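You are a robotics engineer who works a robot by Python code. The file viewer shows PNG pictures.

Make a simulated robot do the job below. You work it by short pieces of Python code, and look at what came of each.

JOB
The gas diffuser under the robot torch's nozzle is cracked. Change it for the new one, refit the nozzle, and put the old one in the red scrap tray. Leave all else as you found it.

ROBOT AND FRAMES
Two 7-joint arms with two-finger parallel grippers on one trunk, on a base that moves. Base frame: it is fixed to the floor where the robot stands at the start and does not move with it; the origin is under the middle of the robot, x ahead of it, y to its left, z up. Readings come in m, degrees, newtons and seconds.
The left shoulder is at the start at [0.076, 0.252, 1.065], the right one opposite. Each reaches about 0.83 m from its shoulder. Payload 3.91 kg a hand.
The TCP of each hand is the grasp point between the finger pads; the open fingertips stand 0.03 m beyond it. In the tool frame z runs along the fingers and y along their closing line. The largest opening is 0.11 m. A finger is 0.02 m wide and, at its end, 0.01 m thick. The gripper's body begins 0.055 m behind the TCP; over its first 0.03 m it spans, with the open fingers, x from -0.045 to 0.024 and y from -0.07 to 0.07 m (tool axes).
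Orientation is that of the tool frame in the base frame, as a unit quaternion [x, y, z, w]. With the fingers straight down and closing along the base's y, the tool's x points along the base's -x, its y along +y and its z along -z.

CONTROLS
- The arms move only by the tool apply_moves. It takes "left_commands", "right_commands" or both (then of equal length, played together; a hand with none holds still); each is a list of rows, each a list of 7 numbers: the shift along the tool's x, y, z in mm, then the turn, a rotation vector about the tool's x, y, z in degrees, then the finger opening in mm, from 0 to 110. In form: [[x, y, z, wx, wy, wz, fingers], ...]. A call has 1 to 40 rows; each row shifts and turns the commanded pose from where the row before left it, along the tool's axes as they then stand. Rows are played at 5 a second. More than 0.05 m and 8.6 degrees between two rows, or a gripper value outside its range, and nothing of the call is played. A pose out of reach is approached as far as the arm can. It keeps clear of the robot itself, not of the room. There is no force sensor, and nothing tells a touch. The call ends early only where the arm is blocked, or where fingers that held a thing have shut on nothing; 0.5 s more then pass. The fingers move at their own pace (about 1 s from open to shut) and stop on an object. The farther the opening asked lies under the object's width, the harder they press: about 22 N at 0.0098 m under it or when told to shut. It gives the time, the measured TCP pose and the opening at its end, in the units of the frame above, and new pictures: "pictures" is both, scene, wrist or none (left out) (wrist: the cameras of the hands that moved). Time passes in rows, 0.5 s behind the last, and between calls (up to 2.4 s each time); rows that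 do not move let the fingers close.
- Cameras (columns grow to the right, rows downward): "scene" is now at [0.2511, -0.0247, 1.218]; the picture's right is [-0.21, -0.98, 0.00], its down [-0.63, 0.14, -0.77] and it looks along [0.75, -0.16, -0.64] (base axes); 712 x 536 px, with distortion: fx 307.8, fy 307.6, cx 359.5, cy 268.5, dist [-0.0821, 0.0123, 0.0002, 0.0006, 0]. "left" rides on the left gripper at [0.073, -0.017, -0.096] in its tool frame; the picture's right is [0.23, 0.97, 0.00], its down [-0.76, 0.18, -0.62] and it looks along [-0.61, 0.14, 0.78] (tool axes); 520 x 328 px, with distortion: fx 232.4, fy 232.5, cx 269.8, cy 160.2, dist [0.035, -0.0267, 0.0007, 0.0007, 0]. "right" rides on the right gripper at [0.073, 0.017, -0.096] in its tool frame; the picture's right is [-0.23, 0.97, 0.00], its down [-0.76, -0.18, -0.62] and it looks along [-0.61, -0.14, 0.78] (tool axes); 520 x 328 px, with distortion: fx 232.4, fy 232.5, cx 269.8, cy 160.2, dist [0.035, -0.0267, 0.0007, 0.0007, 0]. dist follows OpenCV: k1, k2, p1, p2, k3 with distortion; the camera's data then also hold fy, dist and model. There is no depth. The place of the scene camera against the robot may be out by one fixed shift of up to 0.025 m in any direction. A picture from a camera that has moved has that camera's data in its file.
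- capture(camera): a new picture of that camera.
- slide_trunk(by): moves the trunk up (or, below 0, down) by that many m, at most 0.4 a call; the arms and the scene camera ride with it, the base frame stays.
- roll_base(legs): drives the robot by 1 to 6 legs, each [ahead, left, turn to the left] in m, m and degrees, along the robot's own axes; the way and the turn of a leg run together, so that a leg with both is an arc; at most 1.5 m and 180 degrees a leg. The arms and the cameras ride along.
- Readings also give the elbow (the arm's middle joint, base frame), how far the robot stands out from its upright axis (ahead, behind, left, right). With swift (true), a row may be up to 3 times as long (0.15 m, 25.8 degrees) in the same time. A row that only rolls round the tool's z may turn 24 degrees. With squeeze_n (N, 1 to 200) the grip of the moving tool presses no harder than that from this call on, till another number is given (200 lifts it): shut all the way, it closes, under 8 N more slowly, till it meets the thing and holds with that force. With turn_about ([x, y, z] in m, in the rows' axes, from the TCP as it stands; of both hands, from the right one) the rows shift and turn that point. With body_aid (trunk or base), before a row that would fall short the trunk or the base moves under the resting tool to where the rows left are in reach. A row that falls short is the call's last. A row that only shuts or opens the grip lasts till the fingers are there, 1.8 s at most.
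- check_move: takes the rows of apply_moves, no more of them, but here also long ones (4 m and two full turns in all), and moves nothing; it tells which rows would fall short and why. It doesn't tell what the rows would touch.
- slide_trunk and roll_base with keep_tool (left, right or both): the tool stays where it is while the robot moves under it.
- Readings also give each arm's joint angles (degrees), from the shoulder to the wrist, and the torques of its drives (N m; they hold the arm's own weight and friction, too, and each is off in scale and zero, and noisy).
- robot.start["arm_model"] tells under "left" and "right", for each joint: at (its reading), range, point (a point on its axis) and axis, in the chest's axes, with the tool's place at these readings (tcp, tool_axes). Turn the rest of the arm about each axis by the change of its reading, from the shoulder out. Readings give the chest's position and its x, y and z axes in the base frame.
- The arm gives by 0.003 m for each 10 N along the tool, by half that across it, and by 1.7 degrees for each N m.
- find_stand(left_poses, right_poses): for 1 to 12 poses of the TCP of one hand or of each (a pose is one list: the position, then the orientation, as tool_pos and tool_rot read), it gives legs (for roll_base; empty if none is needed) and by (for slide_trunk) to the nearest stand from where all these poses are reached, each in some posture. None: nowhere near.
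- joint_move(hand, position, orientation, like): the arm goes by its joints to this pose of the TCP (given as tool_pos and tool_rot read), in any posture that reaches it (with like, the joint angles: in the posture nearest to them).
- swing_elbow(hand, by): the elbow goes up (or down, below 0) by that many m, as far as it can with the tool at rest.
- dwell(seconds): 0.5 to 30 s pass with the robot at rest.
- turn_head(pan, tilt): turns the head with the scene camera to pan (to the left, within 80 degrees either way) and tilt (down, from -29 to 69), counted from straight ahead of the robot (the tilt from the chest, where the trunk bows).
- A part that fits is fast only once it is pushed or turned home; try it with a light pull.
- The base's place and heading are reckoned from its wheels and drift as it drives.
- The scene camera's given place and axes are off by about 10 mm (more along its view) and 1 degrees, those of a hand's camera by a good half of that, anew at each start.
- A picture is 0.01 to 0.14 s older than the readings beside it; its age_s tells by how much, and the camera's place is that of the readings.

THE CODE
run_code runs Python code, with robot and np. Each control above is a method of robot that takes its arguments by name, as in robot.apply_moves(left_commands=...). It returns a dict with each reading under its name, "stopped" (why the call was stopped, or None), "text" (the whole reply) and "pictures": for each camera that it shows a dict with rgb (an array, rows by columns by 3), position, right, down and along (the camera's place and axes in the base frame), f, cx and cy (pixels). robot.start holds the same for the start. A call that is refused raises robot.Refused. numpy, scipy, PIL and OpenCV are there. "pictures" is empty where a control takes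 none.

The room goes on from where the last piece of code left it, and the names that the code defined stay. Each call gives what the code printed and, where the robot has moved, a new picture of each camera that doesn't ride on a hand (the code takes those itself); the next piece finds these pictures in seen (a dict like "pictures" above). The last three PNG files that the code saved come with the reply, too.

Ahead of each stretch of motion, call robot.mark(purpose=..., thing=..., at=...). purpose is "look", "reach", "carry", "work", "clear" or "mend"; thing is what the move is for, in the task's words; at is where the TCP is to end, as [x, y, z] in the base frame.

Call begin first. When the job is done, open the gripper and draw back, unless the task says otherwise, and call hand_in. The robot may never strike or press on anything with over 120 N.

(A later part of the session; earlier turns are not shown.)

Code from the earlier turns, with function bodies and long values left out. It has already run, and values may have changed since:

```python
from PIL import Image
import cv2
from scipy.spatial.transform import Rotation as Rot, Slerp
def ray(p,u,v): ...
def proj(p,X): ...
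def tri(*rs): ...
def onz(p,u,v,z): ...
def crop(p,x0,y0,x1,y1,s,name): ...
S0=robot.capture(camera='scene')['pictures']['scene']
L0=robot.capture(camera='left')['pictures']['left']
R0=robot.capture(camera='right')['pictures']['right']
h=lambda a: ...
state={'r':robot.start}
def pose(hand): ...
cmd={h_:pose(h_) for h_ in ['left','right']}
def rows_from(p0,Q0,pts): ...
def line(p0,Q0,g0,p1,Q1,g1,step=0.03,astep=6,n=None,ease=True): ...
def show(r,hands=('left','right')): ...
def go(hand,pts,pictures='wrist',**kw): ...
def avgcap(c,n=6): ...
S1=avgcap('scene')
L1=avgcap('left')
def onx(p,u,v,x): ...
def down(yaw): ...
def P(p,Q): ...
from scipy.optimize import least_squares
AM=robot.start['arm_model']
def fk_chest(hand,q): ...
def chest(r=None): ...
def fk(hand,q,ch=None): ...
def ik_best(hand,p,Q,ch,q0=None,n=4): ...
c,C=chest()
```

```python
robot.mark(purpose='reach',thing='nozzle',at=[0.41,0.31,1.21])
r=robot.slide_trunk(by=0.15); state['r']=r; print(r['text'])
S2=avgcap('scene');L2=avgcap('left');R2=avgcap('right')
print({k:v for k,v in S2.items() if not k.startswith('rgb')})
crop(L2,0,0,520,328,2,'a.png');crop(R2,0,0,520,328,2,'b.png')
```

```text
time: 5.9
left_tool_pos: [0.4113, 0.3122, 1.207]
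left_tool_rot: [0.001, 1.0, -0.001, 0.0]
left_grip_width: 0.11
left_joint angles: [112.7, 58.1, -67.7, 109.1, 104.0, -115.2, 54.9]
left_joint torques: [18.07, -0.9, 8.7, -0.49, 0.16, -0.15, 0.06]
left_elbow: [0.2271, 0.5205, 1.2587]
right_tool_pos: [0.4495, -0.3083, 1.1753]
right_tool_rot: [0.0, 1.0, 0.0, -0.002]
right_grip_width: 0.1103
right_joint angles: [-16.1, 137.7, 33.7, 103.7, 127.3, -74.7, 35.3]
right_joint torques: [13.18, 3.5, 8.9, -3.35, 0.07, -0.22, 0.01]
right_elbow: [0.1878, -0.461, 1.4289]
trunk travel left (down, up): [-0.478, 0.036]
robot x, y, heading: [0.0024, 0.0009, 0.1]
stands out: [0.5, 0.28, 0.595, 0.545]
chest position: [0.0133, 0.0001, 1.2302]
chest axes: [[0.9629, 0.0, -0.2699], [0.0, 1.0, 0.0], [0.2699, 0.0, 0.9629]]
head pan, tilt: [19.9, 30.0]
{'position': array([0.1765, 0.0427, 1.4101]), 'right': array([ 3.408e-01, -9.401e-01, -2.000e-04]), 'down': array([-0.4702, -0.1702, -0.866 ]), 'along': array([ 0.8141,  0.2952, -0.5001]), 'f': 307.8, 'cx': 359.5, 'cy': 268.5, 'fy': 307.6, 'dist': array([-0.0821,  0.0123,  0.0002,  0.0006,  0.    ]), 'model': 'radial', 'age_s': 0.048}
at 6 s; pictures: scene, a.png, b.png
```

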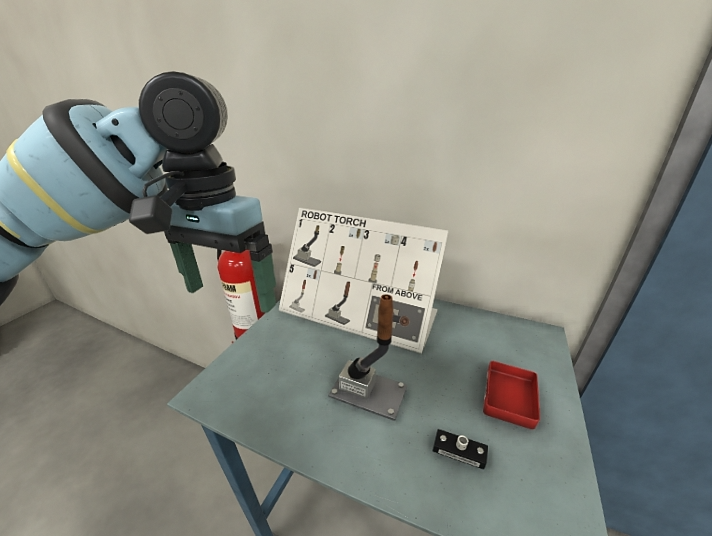

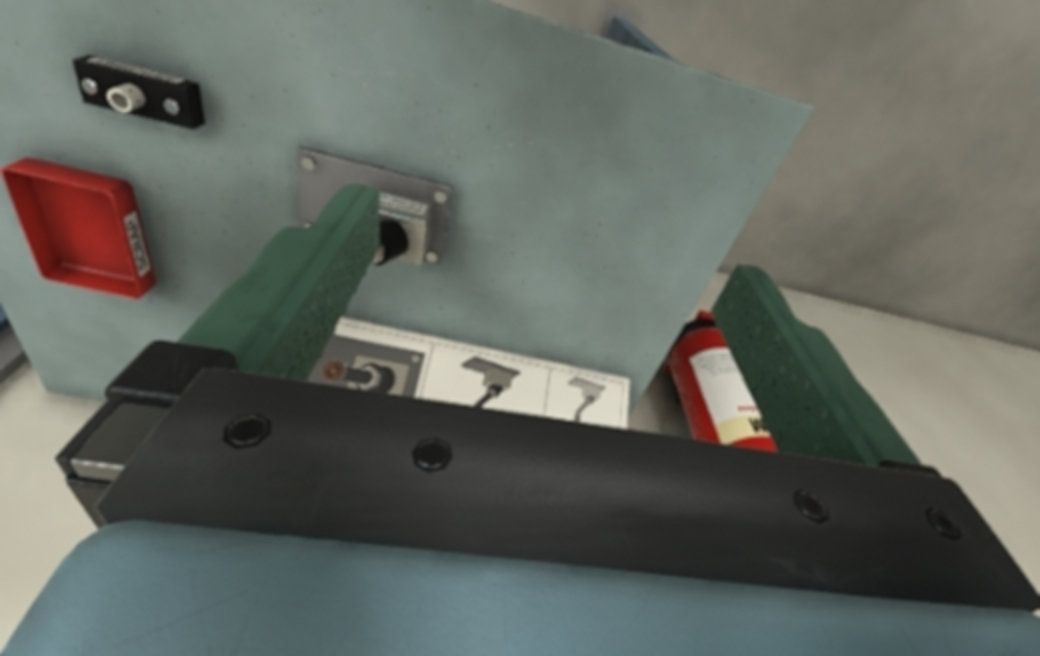

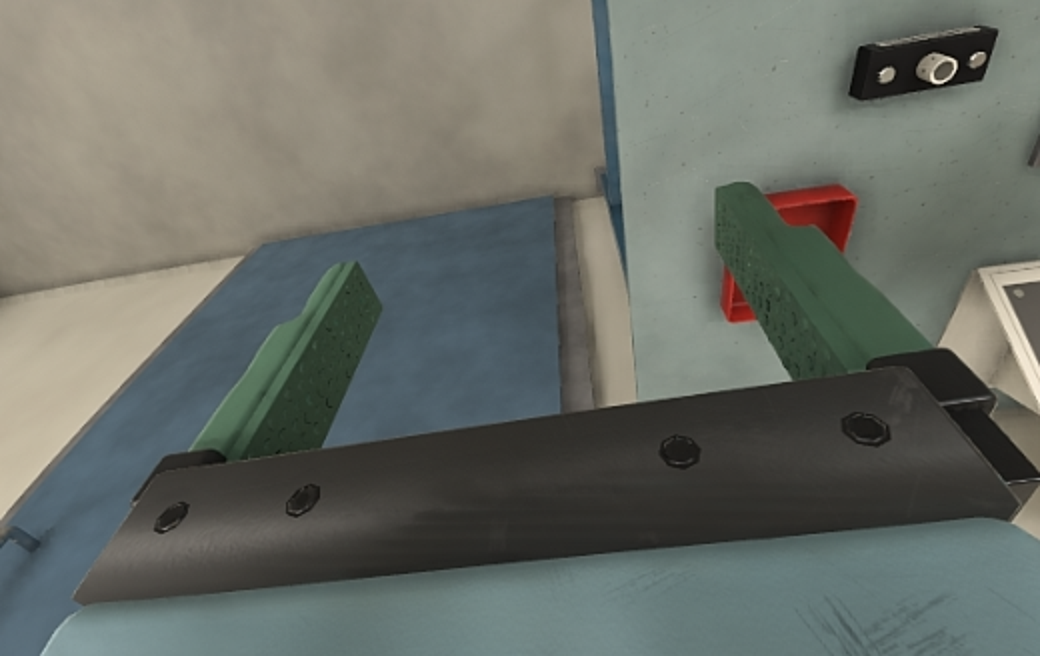

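```python
c,C=chest()
qn=[120,20,-90,85,96,-88,20]
for d in [(0.10,0.12,0),(0.15,0.12,0)]:
    ch=(c+np.array(d),C);print(d)
    for hand,p,y in [('left',[0.58,0.145,1.08],-45),('left',[0.58,0.145,1.2],-45),('right',[0.58,0.145,1.08],45),('right',[0.58,0.145,1.17],45),('right',[0.51,-0.02,0.91],45),('right',[0.67,-0.11,0.92],45)]:
        print('  ',hand,p,ik_best(hand,np.array(p),down(y),ch,q0=qn,n=1))
print('sign',tri(ray(S1,276,149),ray(S2,300,208)),tri(ray(S1,455.5,162.5),ray(S2,447,230)),tri(ray(S1,424,316.5),ray(S2,421,352)))
print('nozzle top',tri(ray(S1,374.1,213.8),ray(S2,387,296)))
print('table corner',tri(ray(S1,95,374),ray(S2,168,405)),onz(S0,522,418,0.86))
print('leg foot R',onz(S0,400,528,0.0))
print('ext',tri(ray(S1,208,248),ray(S2,230,283)))
```

```text
(0.1, 0.12, 0)
   left [0.58, 0.145, 1.08] (array([ 120.,   14., -102.,   88.,  105.,  -83.,   26.]), 0.0, 32.0)
   left [0.58, 0.145, 1.2] (array([132.,  12., -99.,  80., 116., -92.,  21.]), 0.0, 23.0)
   right [0.58, 0.145, 1.08] (array([ 119.,    6., -100.,   80.,  104.,  -84.,   27.]), 0.0, 29.0)
   right [0.58, 0.145, 1.17] (array([ 130.,    5., -101.,   75.,  115.,  -88.,   23.]), 0.0, 27.0)
   right [0.51, -0.02, 0.91] (array([  98.,   36., -103.,  111.,   78.,  -76.,   32.]), 0.0, 33.0)
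   right [0.67, -0.11, 0.92] (array([ 98.,  32., -98.,  73.,  87., -77.,  -4.]), 0.0, 38.0)
(0.15, 0.12, 0)
   left [0.58, 0.145, 1.08] (array([ 121.,   17., -100.,   99.,  103.,  -82.,   35.]), 0.0, 33.0)
   left [0.58, 0.145, 1.2] (array([134.,  16., -97.,  92., 117., -90.,  30.]), 0.0, 25.0)
   right [0.58, 0.145, 1.08] (array([120.,   9., -99.,  92., 104., -83.,  37.]), 0.0, 32.0)
   right [0.58, 0.145, 1.17] (array([128.,   8., -95.,  88., 113., -89.,  33.]), 0.0, 26.0)
   right [0.51, -0.02, 0.91] (array([  98.,   38., -105.,  121.,   74.,  -76.,   41.]), 0.0, 23.0)
   right [0.67, -0.11, 0.92] (array([ 99.,  39., -99.,  88.,  85., -76.,   5.]), 0.0, 39.0)
sign (array([0.8947, 0.4809, 1.129 ]), [0.0009, 0.0009]) (array([0.8815, 0.0762, 1.1263]), [0.0009, 0.0009]) (array([0.7362, 0.0855, 0.8629]), [0.0011, 0.0011])
nozzle top (array([0.5877, 0.1439, 1.1138]), [0.0008, 0.0008])
table corner (array([0.4024, 0.5439, 0.8657]), [0.0017, 0.0017]) [ 0.361  -0.2445  0.86  ]
leg foot R [ 0.398  -0.1874  0.    ]
ext (array([0.9059, 0.8074, 0.8074]), [0.0094, 0.0094])
at 6 s; pictures: none, as the robot has not moved
```

```python
robot.mark(purpose='reach',thing='nozzle',at=[0.511,0.452,1.207])
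r=robot.roll_base(legs=[[0.10,0.14,0]]); state['r']=r; print(r['text'])
r=robot.turn_head(pan=-5,tilt=45); state['r']=r
S3=avgcap('scene');L3=avgcap('left');R3=avgcap('right')
print({k:v for k,v in S3.items() if not k.startswith('rgb')})
crop(L3,0,0,520,328,2,'a.png');crop(R3,0,0,520,328,2,'b.png');crop(S3,180,130,580,430,3,'c.png')
```

```text
time: 8.2
left_tool_pos: [0.5081, 0.4454, 1.2093]
left_tool_rot: [0.001, 1.0, -0.001, 0.001]
left_grip_width: 0.11
left_joint angles: [112.8, 58.1, -67.6, 109.2, 104.0, -115.2, 54.9]
left_joint torques: [18.21, -1.99, 9.24, -0.95, 0.08, -0.11, -0.05]
left_elbow: [0.3259, 0.6551, 1.2622]
right_tool_pos: [0.5435, -0.1756, 1.1772]
right_tool_rot: [0.002, 1.0, 0.0, -0.002]
right_grip_width: 0.1103
right_joint angles: [-15.9, 137.6, 33.6, 103.8, 127.3, -74.7, 35.3]
right_joint torques: [13.99, 4.29, 9.23, -3.98, -0.04, -0.22, -0.03]
right_elbow: [0.2839, -0.3325, 1.4306]
trunk travel left (down, up): [-0.478, 0.036]
robot x, y, heading: [0.0979, 0.1357, -0.0]
stands out: [0.499, 0.28, 0.596, 0.545]
chest position: [0.1098, 0.1348, 1.2285]
chest axes: [[0.963, -0.0027, -0.2694], [0.0027, 1.0, -0.0005], [0.2694, -0.0003, 0.963]]
head pan, tilt: [19.9, 30.0]
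{'position': array([0.2635, 0.1244, 1.3794]), 'right': array([-0.0897, -0.996 ,  0.    ]), 'down': array([-0.7042,  0.0634, -0.7072]), 'along': array([ 0.7043, -0.0634, -0.7071]), 'f': 307.8, 'cx': 359.5, 'cy': 268.5, 'fy': 307.6, 'dist': array([-0.0821,  0.0123,  0.0002,  0.0006,  0.    ]), 'model': 'radial', 'age_s': 0.03}
at 9 s; pictures: scene, a.png, b.png, c.png
```

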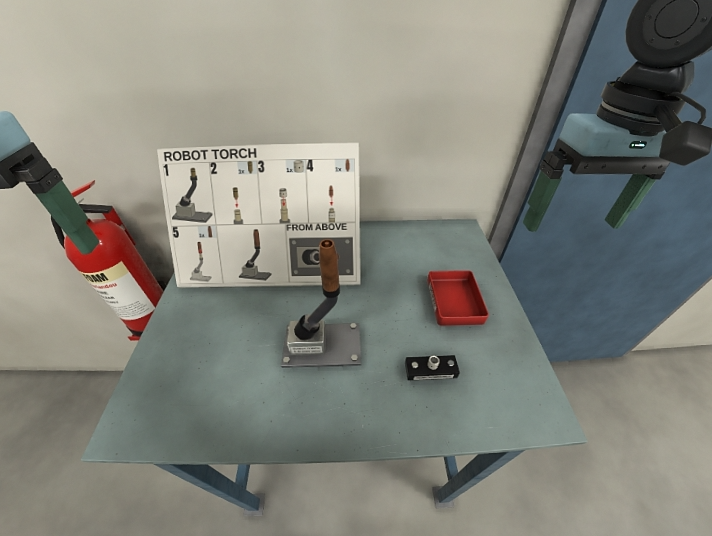

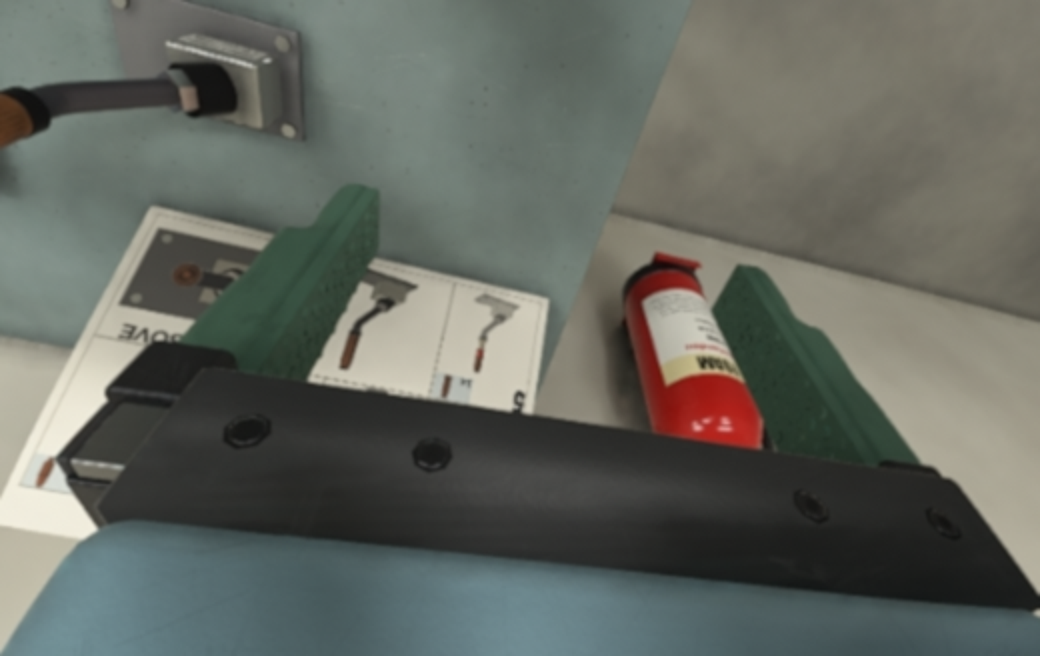

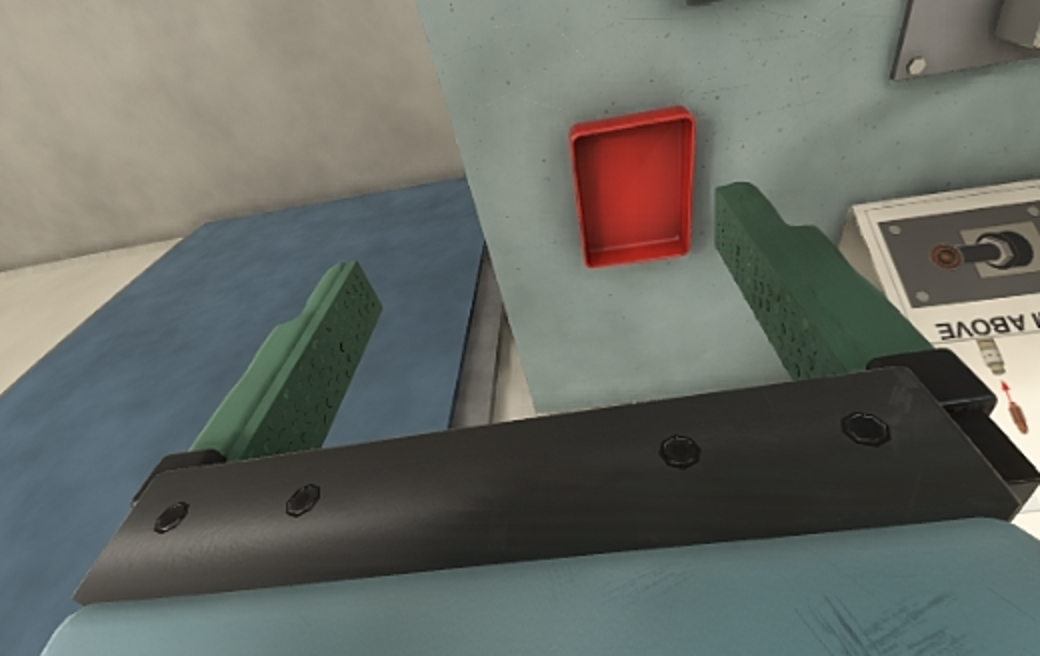

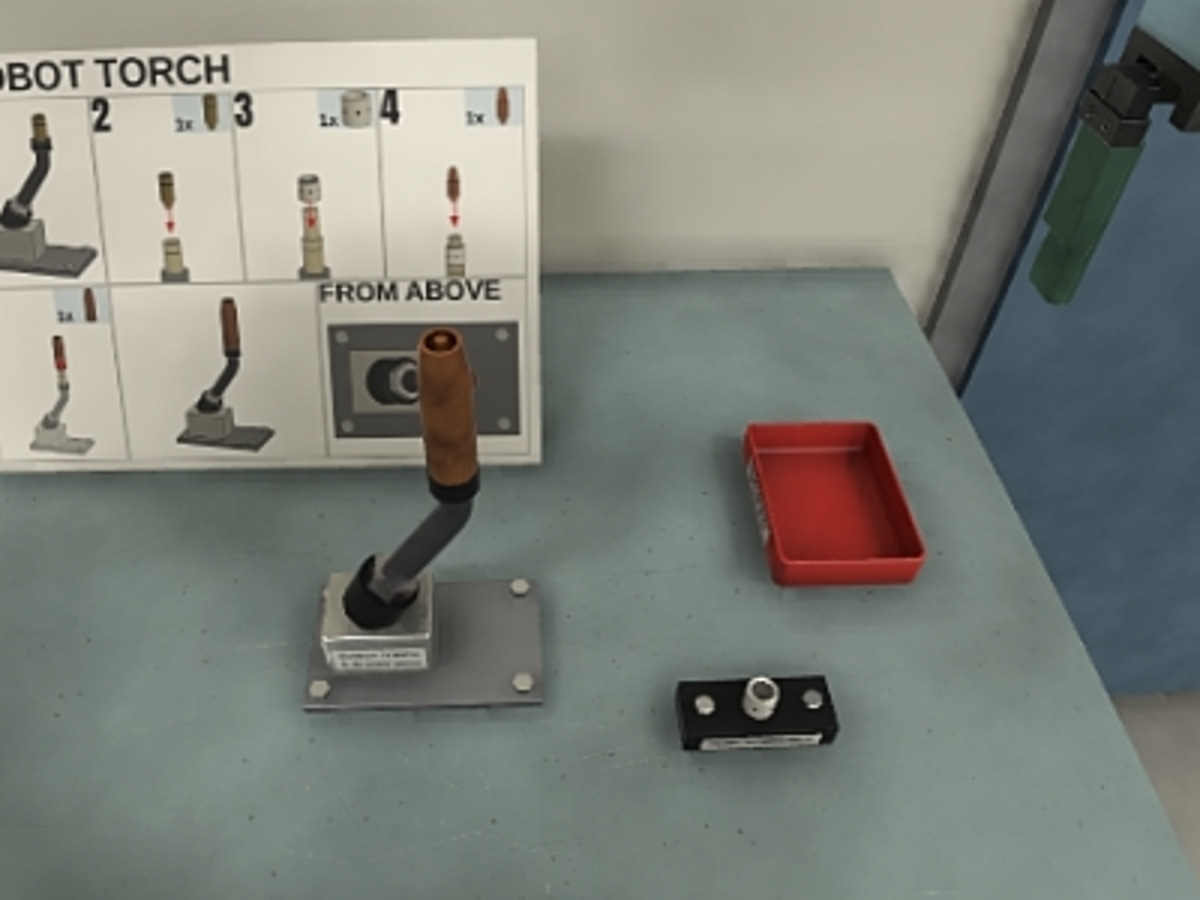

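```python
views={}
for h_ in ['left','right']: cmd[h_]=pose(h_)
print(tri(ray(S1,374.1,213.8),ray(S2,387,296),ray(S3,180+(440-1)/3,130+(341-1)/3)))
p0,Q0=cmd['left']
tgt=[0.580,0.149,1.175]
pts=line(p0,Q0,110,tgt,down(-45),60,step=0.04)
t=robot.check_move(left_commands=rows_from(p0,Q0,pts))['text'];print(t)
if 'every row' in t:
    robot.mark(purpose='reach',thing='nozzle',at=tgt)
    r=go('left',pts,pictures='none')
    S4=avgcap('scene');L4=avgcap('left')
    crop(L4,0,0,520,328,2,'a.png');crop(S4,230,100,430,320,5,'c.png')
```

```text
(array([0.576 , 0.1406, 1.119 ]), [0.0011, 0.0029, 0.002])
every row is in reach
t 12.2 stopped None
left [0.58, 0.1492, 1.1747] [0.384, 0.923, 0.0, 0.0] 0.0599 
  q [118.4, 11.4, -83.4, 80.0, 101.0, -101.2, 25.4] 
  tau [24.31, 0.31, 9.34, -1.08, 0.09, -0.18, -0.02] elbow [0.4519, 0.4214, 1.2995]
  err mm [ 0.   0.2 -0.3] deg [-0.   -0.   -0.18]
at 12 s; pictures: scene, a.png, c.png
```

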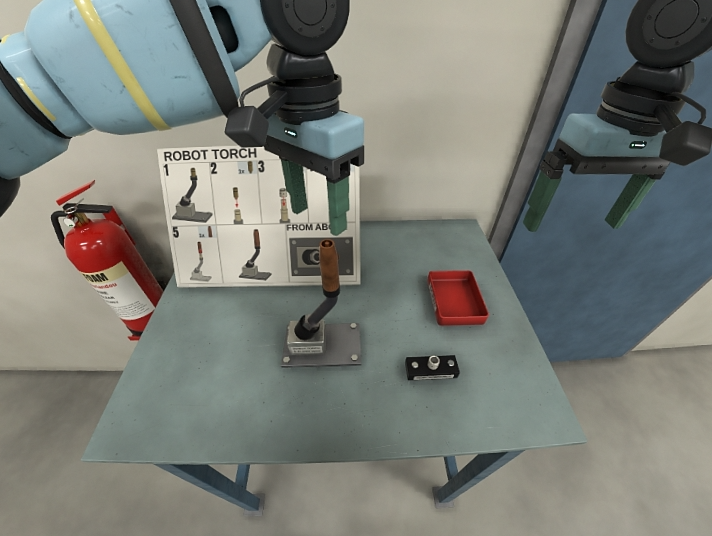

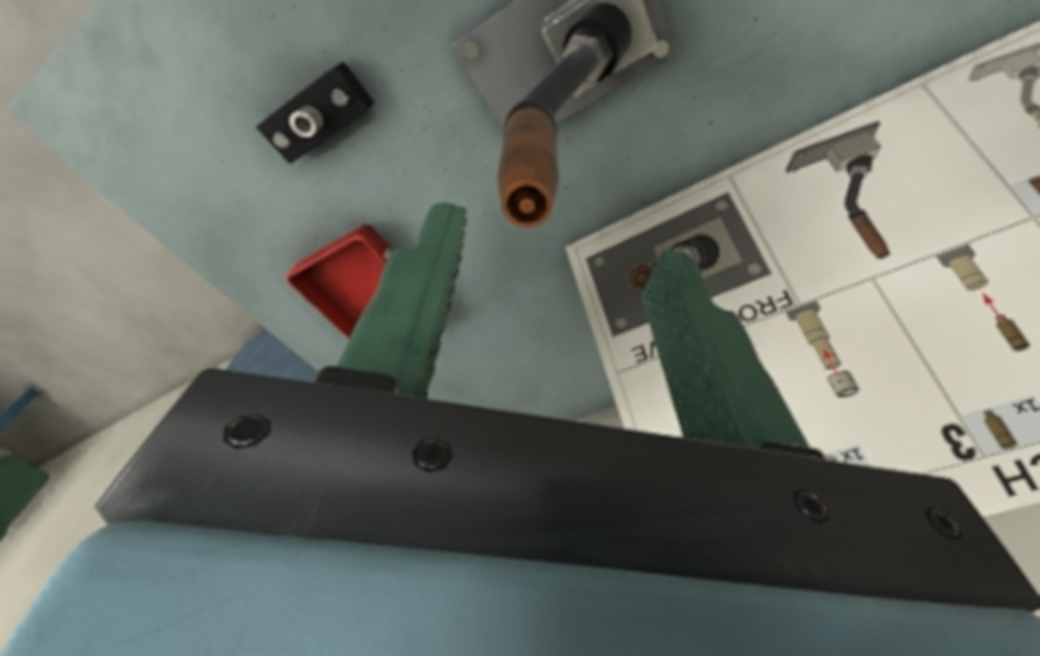

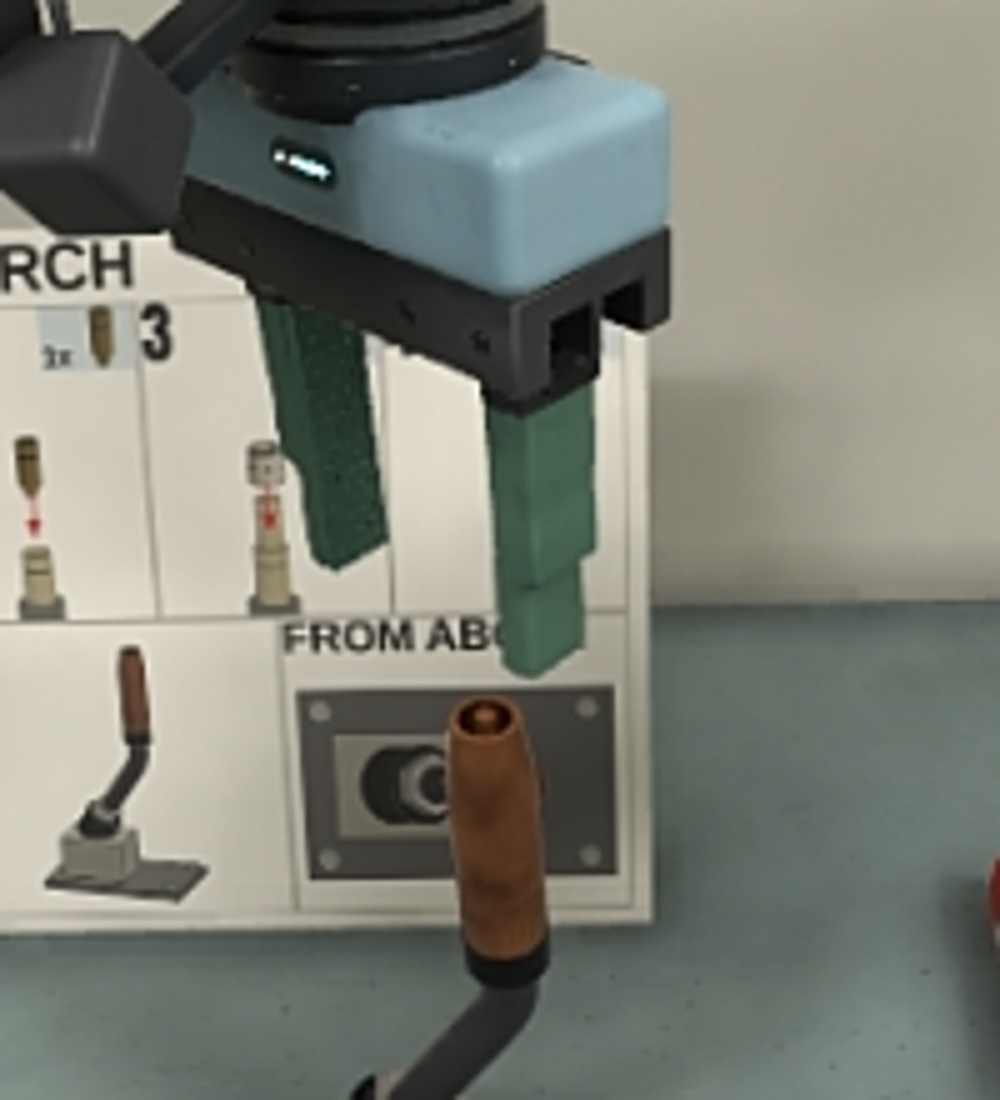

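```python
V=dict(S0=S0,S1=S1,S2=S2,S3=S3,S4=S4,L0=L0,L1=L1,L2=L2,L3=L3,L4=L4,R0=R0,R2=R2,R3=R3)
def gray(p): return np.asarray(p.get('rgbf',p['rgb']),float).mean(2).astype(np.float32)
def blob(p,u,v,rad,sign=1):
    g=gray(p)*sign;s=8
    for _ in range(3):
        n=int(rad*1.6*s);xs=np.arange(-n,n+1)/s;X,Y=np.meshgrid(xs,xs)
        w=cv2.remap(g,(X+u).astype(np.float32),(Y+v).astype(np.float32),cv2.INTER_CUBIC,borderMode=cv2.BORDER_REPLICATE)
        R=np.hypot(X,Y);fg=np.median(w[R<rad*0.6]);bg=np.median(w[(R>rad*1.2)&(R<rad*1.6)])
        m=((w>(fg+bg)/2)&(R<rad*1.45)).astype(np.uint8)
        nl,lab=cv2.connectedComponents(m);l=lab[n,n]
        if l==0: break
        u+=X[lab==l].mean();v+=Y[lab==l].mean()
    return u,v
obs=[]
def add(view,name,u,v,rad=None,sig=0.4,sign=1):
    if rad: u,v=blob(V[view],u,v,rad,sign)
    obs[:]=[o for o in obs if not(o[0]==view and o[1]==name)]
    obs.append((view,name,float(u),float(v),sig))
def add2(view,name,u,v,rad=None,sig=0.4,sign=1): add(view,name,h(u),h(v),rad,sig,sign)
for a in [('S0','NR',437,681,4),('S0','NL',258,700,4),('S0','BR',682,668,4),('S0','BL',586,681,4),('S0','sTR',452,419,2.3),('S0','sBR',462,491,2.3),
 ('S1','NR',766,767,4),('S1','NL',618,718,3.5),('S1','FR',794,703,3.5),('S1','BL',910,834,4.5),('S1','BR',1016,866,4.5),('S1','sTR',842,528,2.3),('S1','sBR',827,594,2.3),('S1','sBL',717,569,2),
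 ('L0','NR',531,316,4.3),('L0','NL',697,352,4.3),('L0','FR',508,385,4),('L0','BR',250,232,5),
 ('L1','NR',220,240,4.5),('L1','NL',403,281,4),('L1','FL',396,349,3.7),('L1','BL',20,173,5),
 ('L2','NR',308,162,3.3),('L2','NL',440,196,3.2),('L2','FL',432,257,3),('L2','BL',171,106,3.5),('L2','BR',90,86,3.5),('L2','sBL',414,358,2),
 ('L3','NL',283,43,4),('L3','FL',288,130,4),('L3','sBR',167,239,2.6),('L3','sTR',136,298,2.8),
 ('L4','NR',471,49,4.5),('L4','BL',340,97,4.2),('L4','BR',281,139,4),('L4','sBR',600,261,2.7),('L4','sTR',620,323,2.9),('L4','sBL',722,206,2.9),('L4','sTL',756,269,3.1),
 ('R2','BR',886,75,4.3),('R2','BL',977,60,4.3),('R2','sBR',1018,293,2.4),
 ('R3','FR',917,65,4.3),('R3','sBR',895,230,2.8),('R3','sTR',922,296,2.9)]: add2(*a)
for a in [('NR',391,410,2.7),('NL',335,390.5,2.6),('FR',401,384,2.6),('BL',443,438,3),('BR',480,450,3)]: add('S2',*a)
for n_,u,v,rad in [('NR',523,682,3),('NL',319,688,3),('FR',519,586,2.8),('BL',705,704,3),('BR',812,698,3),('sTR',504,334,2),('sBR',504,423,2),('sBL',348,426,2),('sTL',342,337,2)]: add('S3',n_,180+(u-1)/3,130+(v-1)/3,rad)
add('S1','ntop',374.1,213.8);add('S2','ntop',387,296,sig=0.7);add('S3','ntop',230+(485-2)/5,100+(718-2)/5);add2('L4','ntop',526.5,205.5)
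add('S0','dtop',270+(465-4.5)/10,300+(315-4.5)/10);add2('S1','dtop',966,838);add('S3','dtop',180+(762-1)/3,130+(690-1)/3);add2('L4','dtop',303,124);add2('R2','dtop',944,69);add2('L2','dtop',119,98)
add2('S0','sgBR',497,524,sig=0.8);add2('S1','sgBR',848,634,sig=.8);add('S2','sgBR',421,352,sig=.8);add('S3','sgBR',360.3,283.8,sig=.8);add2('L3','sgBR',151,206,sig=.8);add2('L4','sgBR',565,246,sig=.8);add2('R3','sgBR',851,205,sig=.8)
add2('S1','tcL',189,748,sig=1);add('S2','tcL',167.5,405,sig=1);add('S3','tcL',82,460,sig=1);add2('L1','tcL',916,170,sig=1);add2('L2','tcL',813,106,sig=1)
def montage(ol,name,s=8,w=9,cols=10,pred=None):
    T=2*w*s;rows=(len(ol)+cols-1)//cols;M=np.zeros((rows*T,cols*T,3),np.uint8)
    for i,(vw,n_,u,v,_) in enumerate(ol):
        xs=(np.arange(T)-T/2)/s;X,Y=np.meshgrid(xs+u,xs+v)
        t=cv2.remap(V[vw]['rgb'],X.astype(np.float32),Y.astype(np.float32),cv2.INTER_CUBIC).copy()
        cv2.drawMarker(t,(T//2,T//2),(255,0,0),cv2.MARKER_CROSS,10,1);cv2.putText(t,vw+' '+n_,(2,12),0,0.45,(0,0,255) if t[:14].mean()>120 else (255,255,0),1)
        M[i//cols*T:(i//cols+1)*T,i%cols*T:(i%cols+1)*T]=t
    Image.fromarray(M).save(name)
montage(obs,'a.png')
crop(L4,190,40,390,200,6,'b.png')
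```

```text
at 12 s; pictures: a.png, b.png
```

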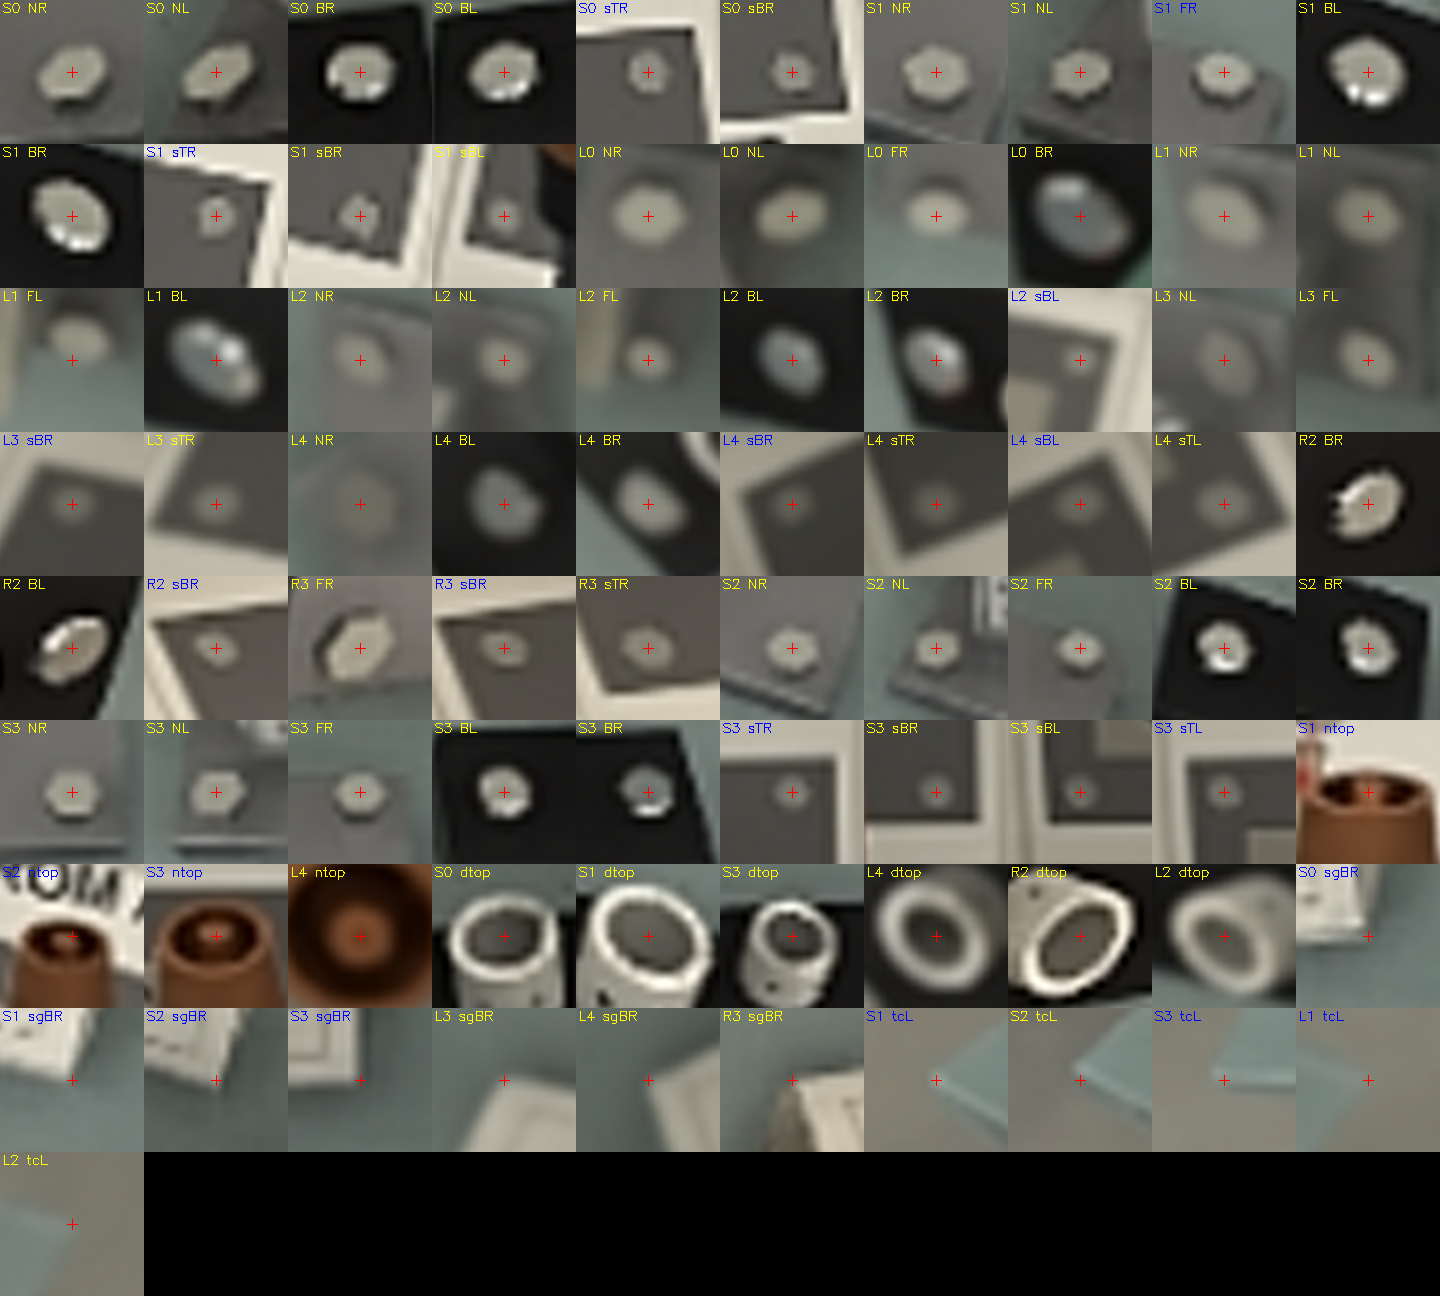

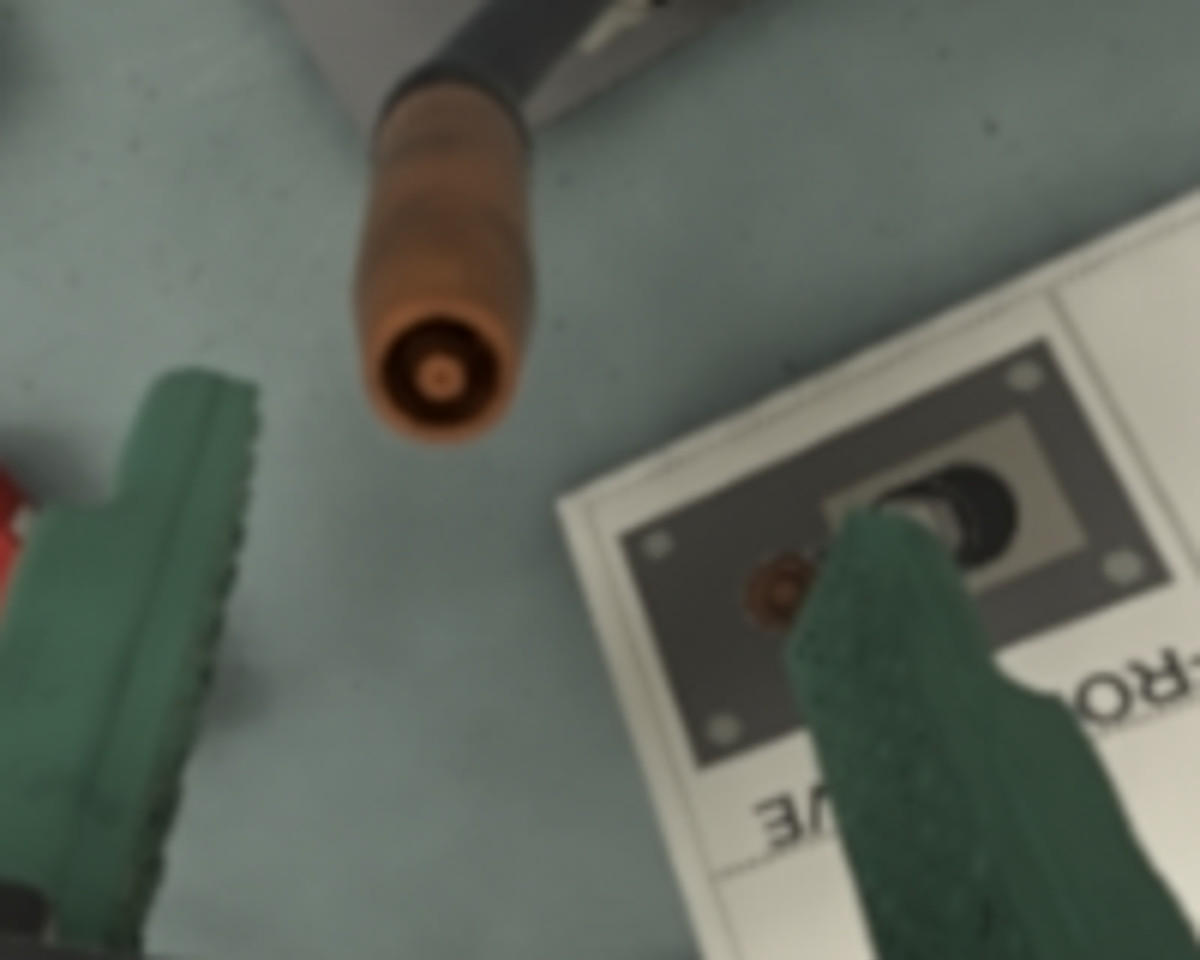

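```python
def camRT(p):
    M=np.array([p['right'],p['down'],p['along']]).T
    return Rot.from_matrix(M),np.array(p['position'])
rd={'L0':([0.4209,0.0961,1.0223],[0,1,0,0.001]),'L1':([0.4112,0.3135,1.0578],[0,1,0,0.001]),'L2':([0.4113,0.3122,1.207],[0.001,1,-0.001,0]),'L3':([0.5081,0.4454,1.2093],[0.001,1,-0.001,0.001]),'L4':([0.58,0.1492,1.1747],[0.384,0.923,0,0]),
'R0':([0.4457,-0.3091,1.0262],[-0.001,1,0,0]),'R2':([0.4495,-0.3083,1.1753],[0,1,0,-0.002]),'R3':([0.5435,-0.1756,1.1772],[0.002,1,0,-0.002])}
rel={'L':[],'R':[]}
for k,(p,q) in rd.items():
    Q=Rot.from_quat(q);Rc,tc=camRT(V[k]);a=(Q.inv()*Rc,Q.inv().apply(tc-np.array(p)));rel[k[0]].append(a)
    print(k,(a[1]*1000).round(2),np.degrees(a[0].as_rotvec()).round(2))
NOM={k:(Rot.concatenate([a[0] for a in v]).mean(),np.mean([a[1] for a in v],0)) for k,v in rel.items()}
def toolpose(p,k):
    Rc,tc=camRT(p);Q=Rc*NOM[k][0].inv();return tc-Q.apply(NOM[k][1]),Q
def gridcrop(p,x0,y0,x1,y1,s,name=None,marks=(),gain=1,step=10):
    X,Y=np.meshgrid(x0+np.arange((x1-x0)*s)/s,y0+np.arange((y1-y0)*s)/s)
    t=cv2.remap(np.asarray(p.get('rgbf',p['rgb']),np.float32),X.astype(np.float32),Y.astype(np.float32),cv2.INTER_CUBIC)
    t=np.clip(t*gain,0,255).astype(np.uint8).copy()
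    for x in range(-(-x0//step)*step,x1,step): cv2.line(t,((x-x0)*s,0),((x-x0)*s,8),(255,255,0),1);cv2.putText(t,str(x),((x-x0)*s-12,22),0,0.4,(255,255,0),1)
    for y in range(-(-y0//step)*step,y1,step): cv2.line(t,(0,(y-y0)*s),(8,(y-y0)*s),(255,255,0),1);cv2.putText(t,str(y),(10,(y-y0)*s+4),0,0.4,(255,255,0),1)
    for u,v in marks: cv2.circle(t,(int(round((u-x0)*s)),int(round((v-y0)*s))),1,(255,0,255),-1)
    if name: Image.fromarray(t).save(name)
    return t
def tips(p,k,w):
    t,Q=toolpose(p,k);return proj(p,t+Q.apply([[sx*0.01,sy*w/2,0.03] for sx in(1,-1) for sy in (1,-1)]))
print(tips(L4,'L',.06),tips(L2,'L',.11),tips(R2,'R',.11))
Image.fromarray(np.vstack([gridcrop(L4,150,85,400,170,6,marks=tips(L4,'L',.06),gain=1.4),gridcrop(L1,150,85,400,170,6,marks=tips(L1,'L',.11),gain=1.4),gridcrop(R3,150,85,400,170,6,marks=tips(R3,'R',.11),gain=1.4)])).save('a.png')
t,Q=toolpose(L4,'L')
gridcrop(S4,255,130,375,255,9,'b.png',marks=proj(S4,t+Q.apply([[sx*0.01,sy*.03,0.03] for sx in(1,-1) for sy in (1,-1)])),gain=1.5);
```

```text
L0 [ 72.31 -16.6  -95.84] [-32.4  -25.65  73.65]
L1 [ 72.11 -17.4  -97.04] [-32.35 -25.73  73.81]
L2 [ 71.76 -17.94 -96.36] [-32.53 -25.73  73.75]
L3 [ 73.97 -18.24 -96.01] [-32.5  -25.96  73.88]
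L4 [ 72.64 -16.06 -97.4 ] [-32.48 -25.73  73.73]
R0 [ 70.87  16.24 -97.2 ] [-27.54 -34.62  98.83]
R2 [ 71.89  17.1  -96.61] [-27.47 -34.6   98.66]
R3 [ 72.94  15.11 -95.81] [-27.62 -34.71  98.66]
[[321.39962658 123.44685438]
 [223.9075428  102.71329818]
 [310.52699206 149.12887332]
 [220.53934045 131.59965069]] [[358.97713961 131.3096527 ]
 [179.3402013   93.10388037]
 [345.40443987 155.87430805]
 [179.68036367 123.59943243]] [[362.45773725  90.54148897]
 [181.73811564 129.23394974]
 [361.87229333 121.37655856]
 [195.26860343 153.97247346]]
at 12 s; pictures: a.png, b.png
```

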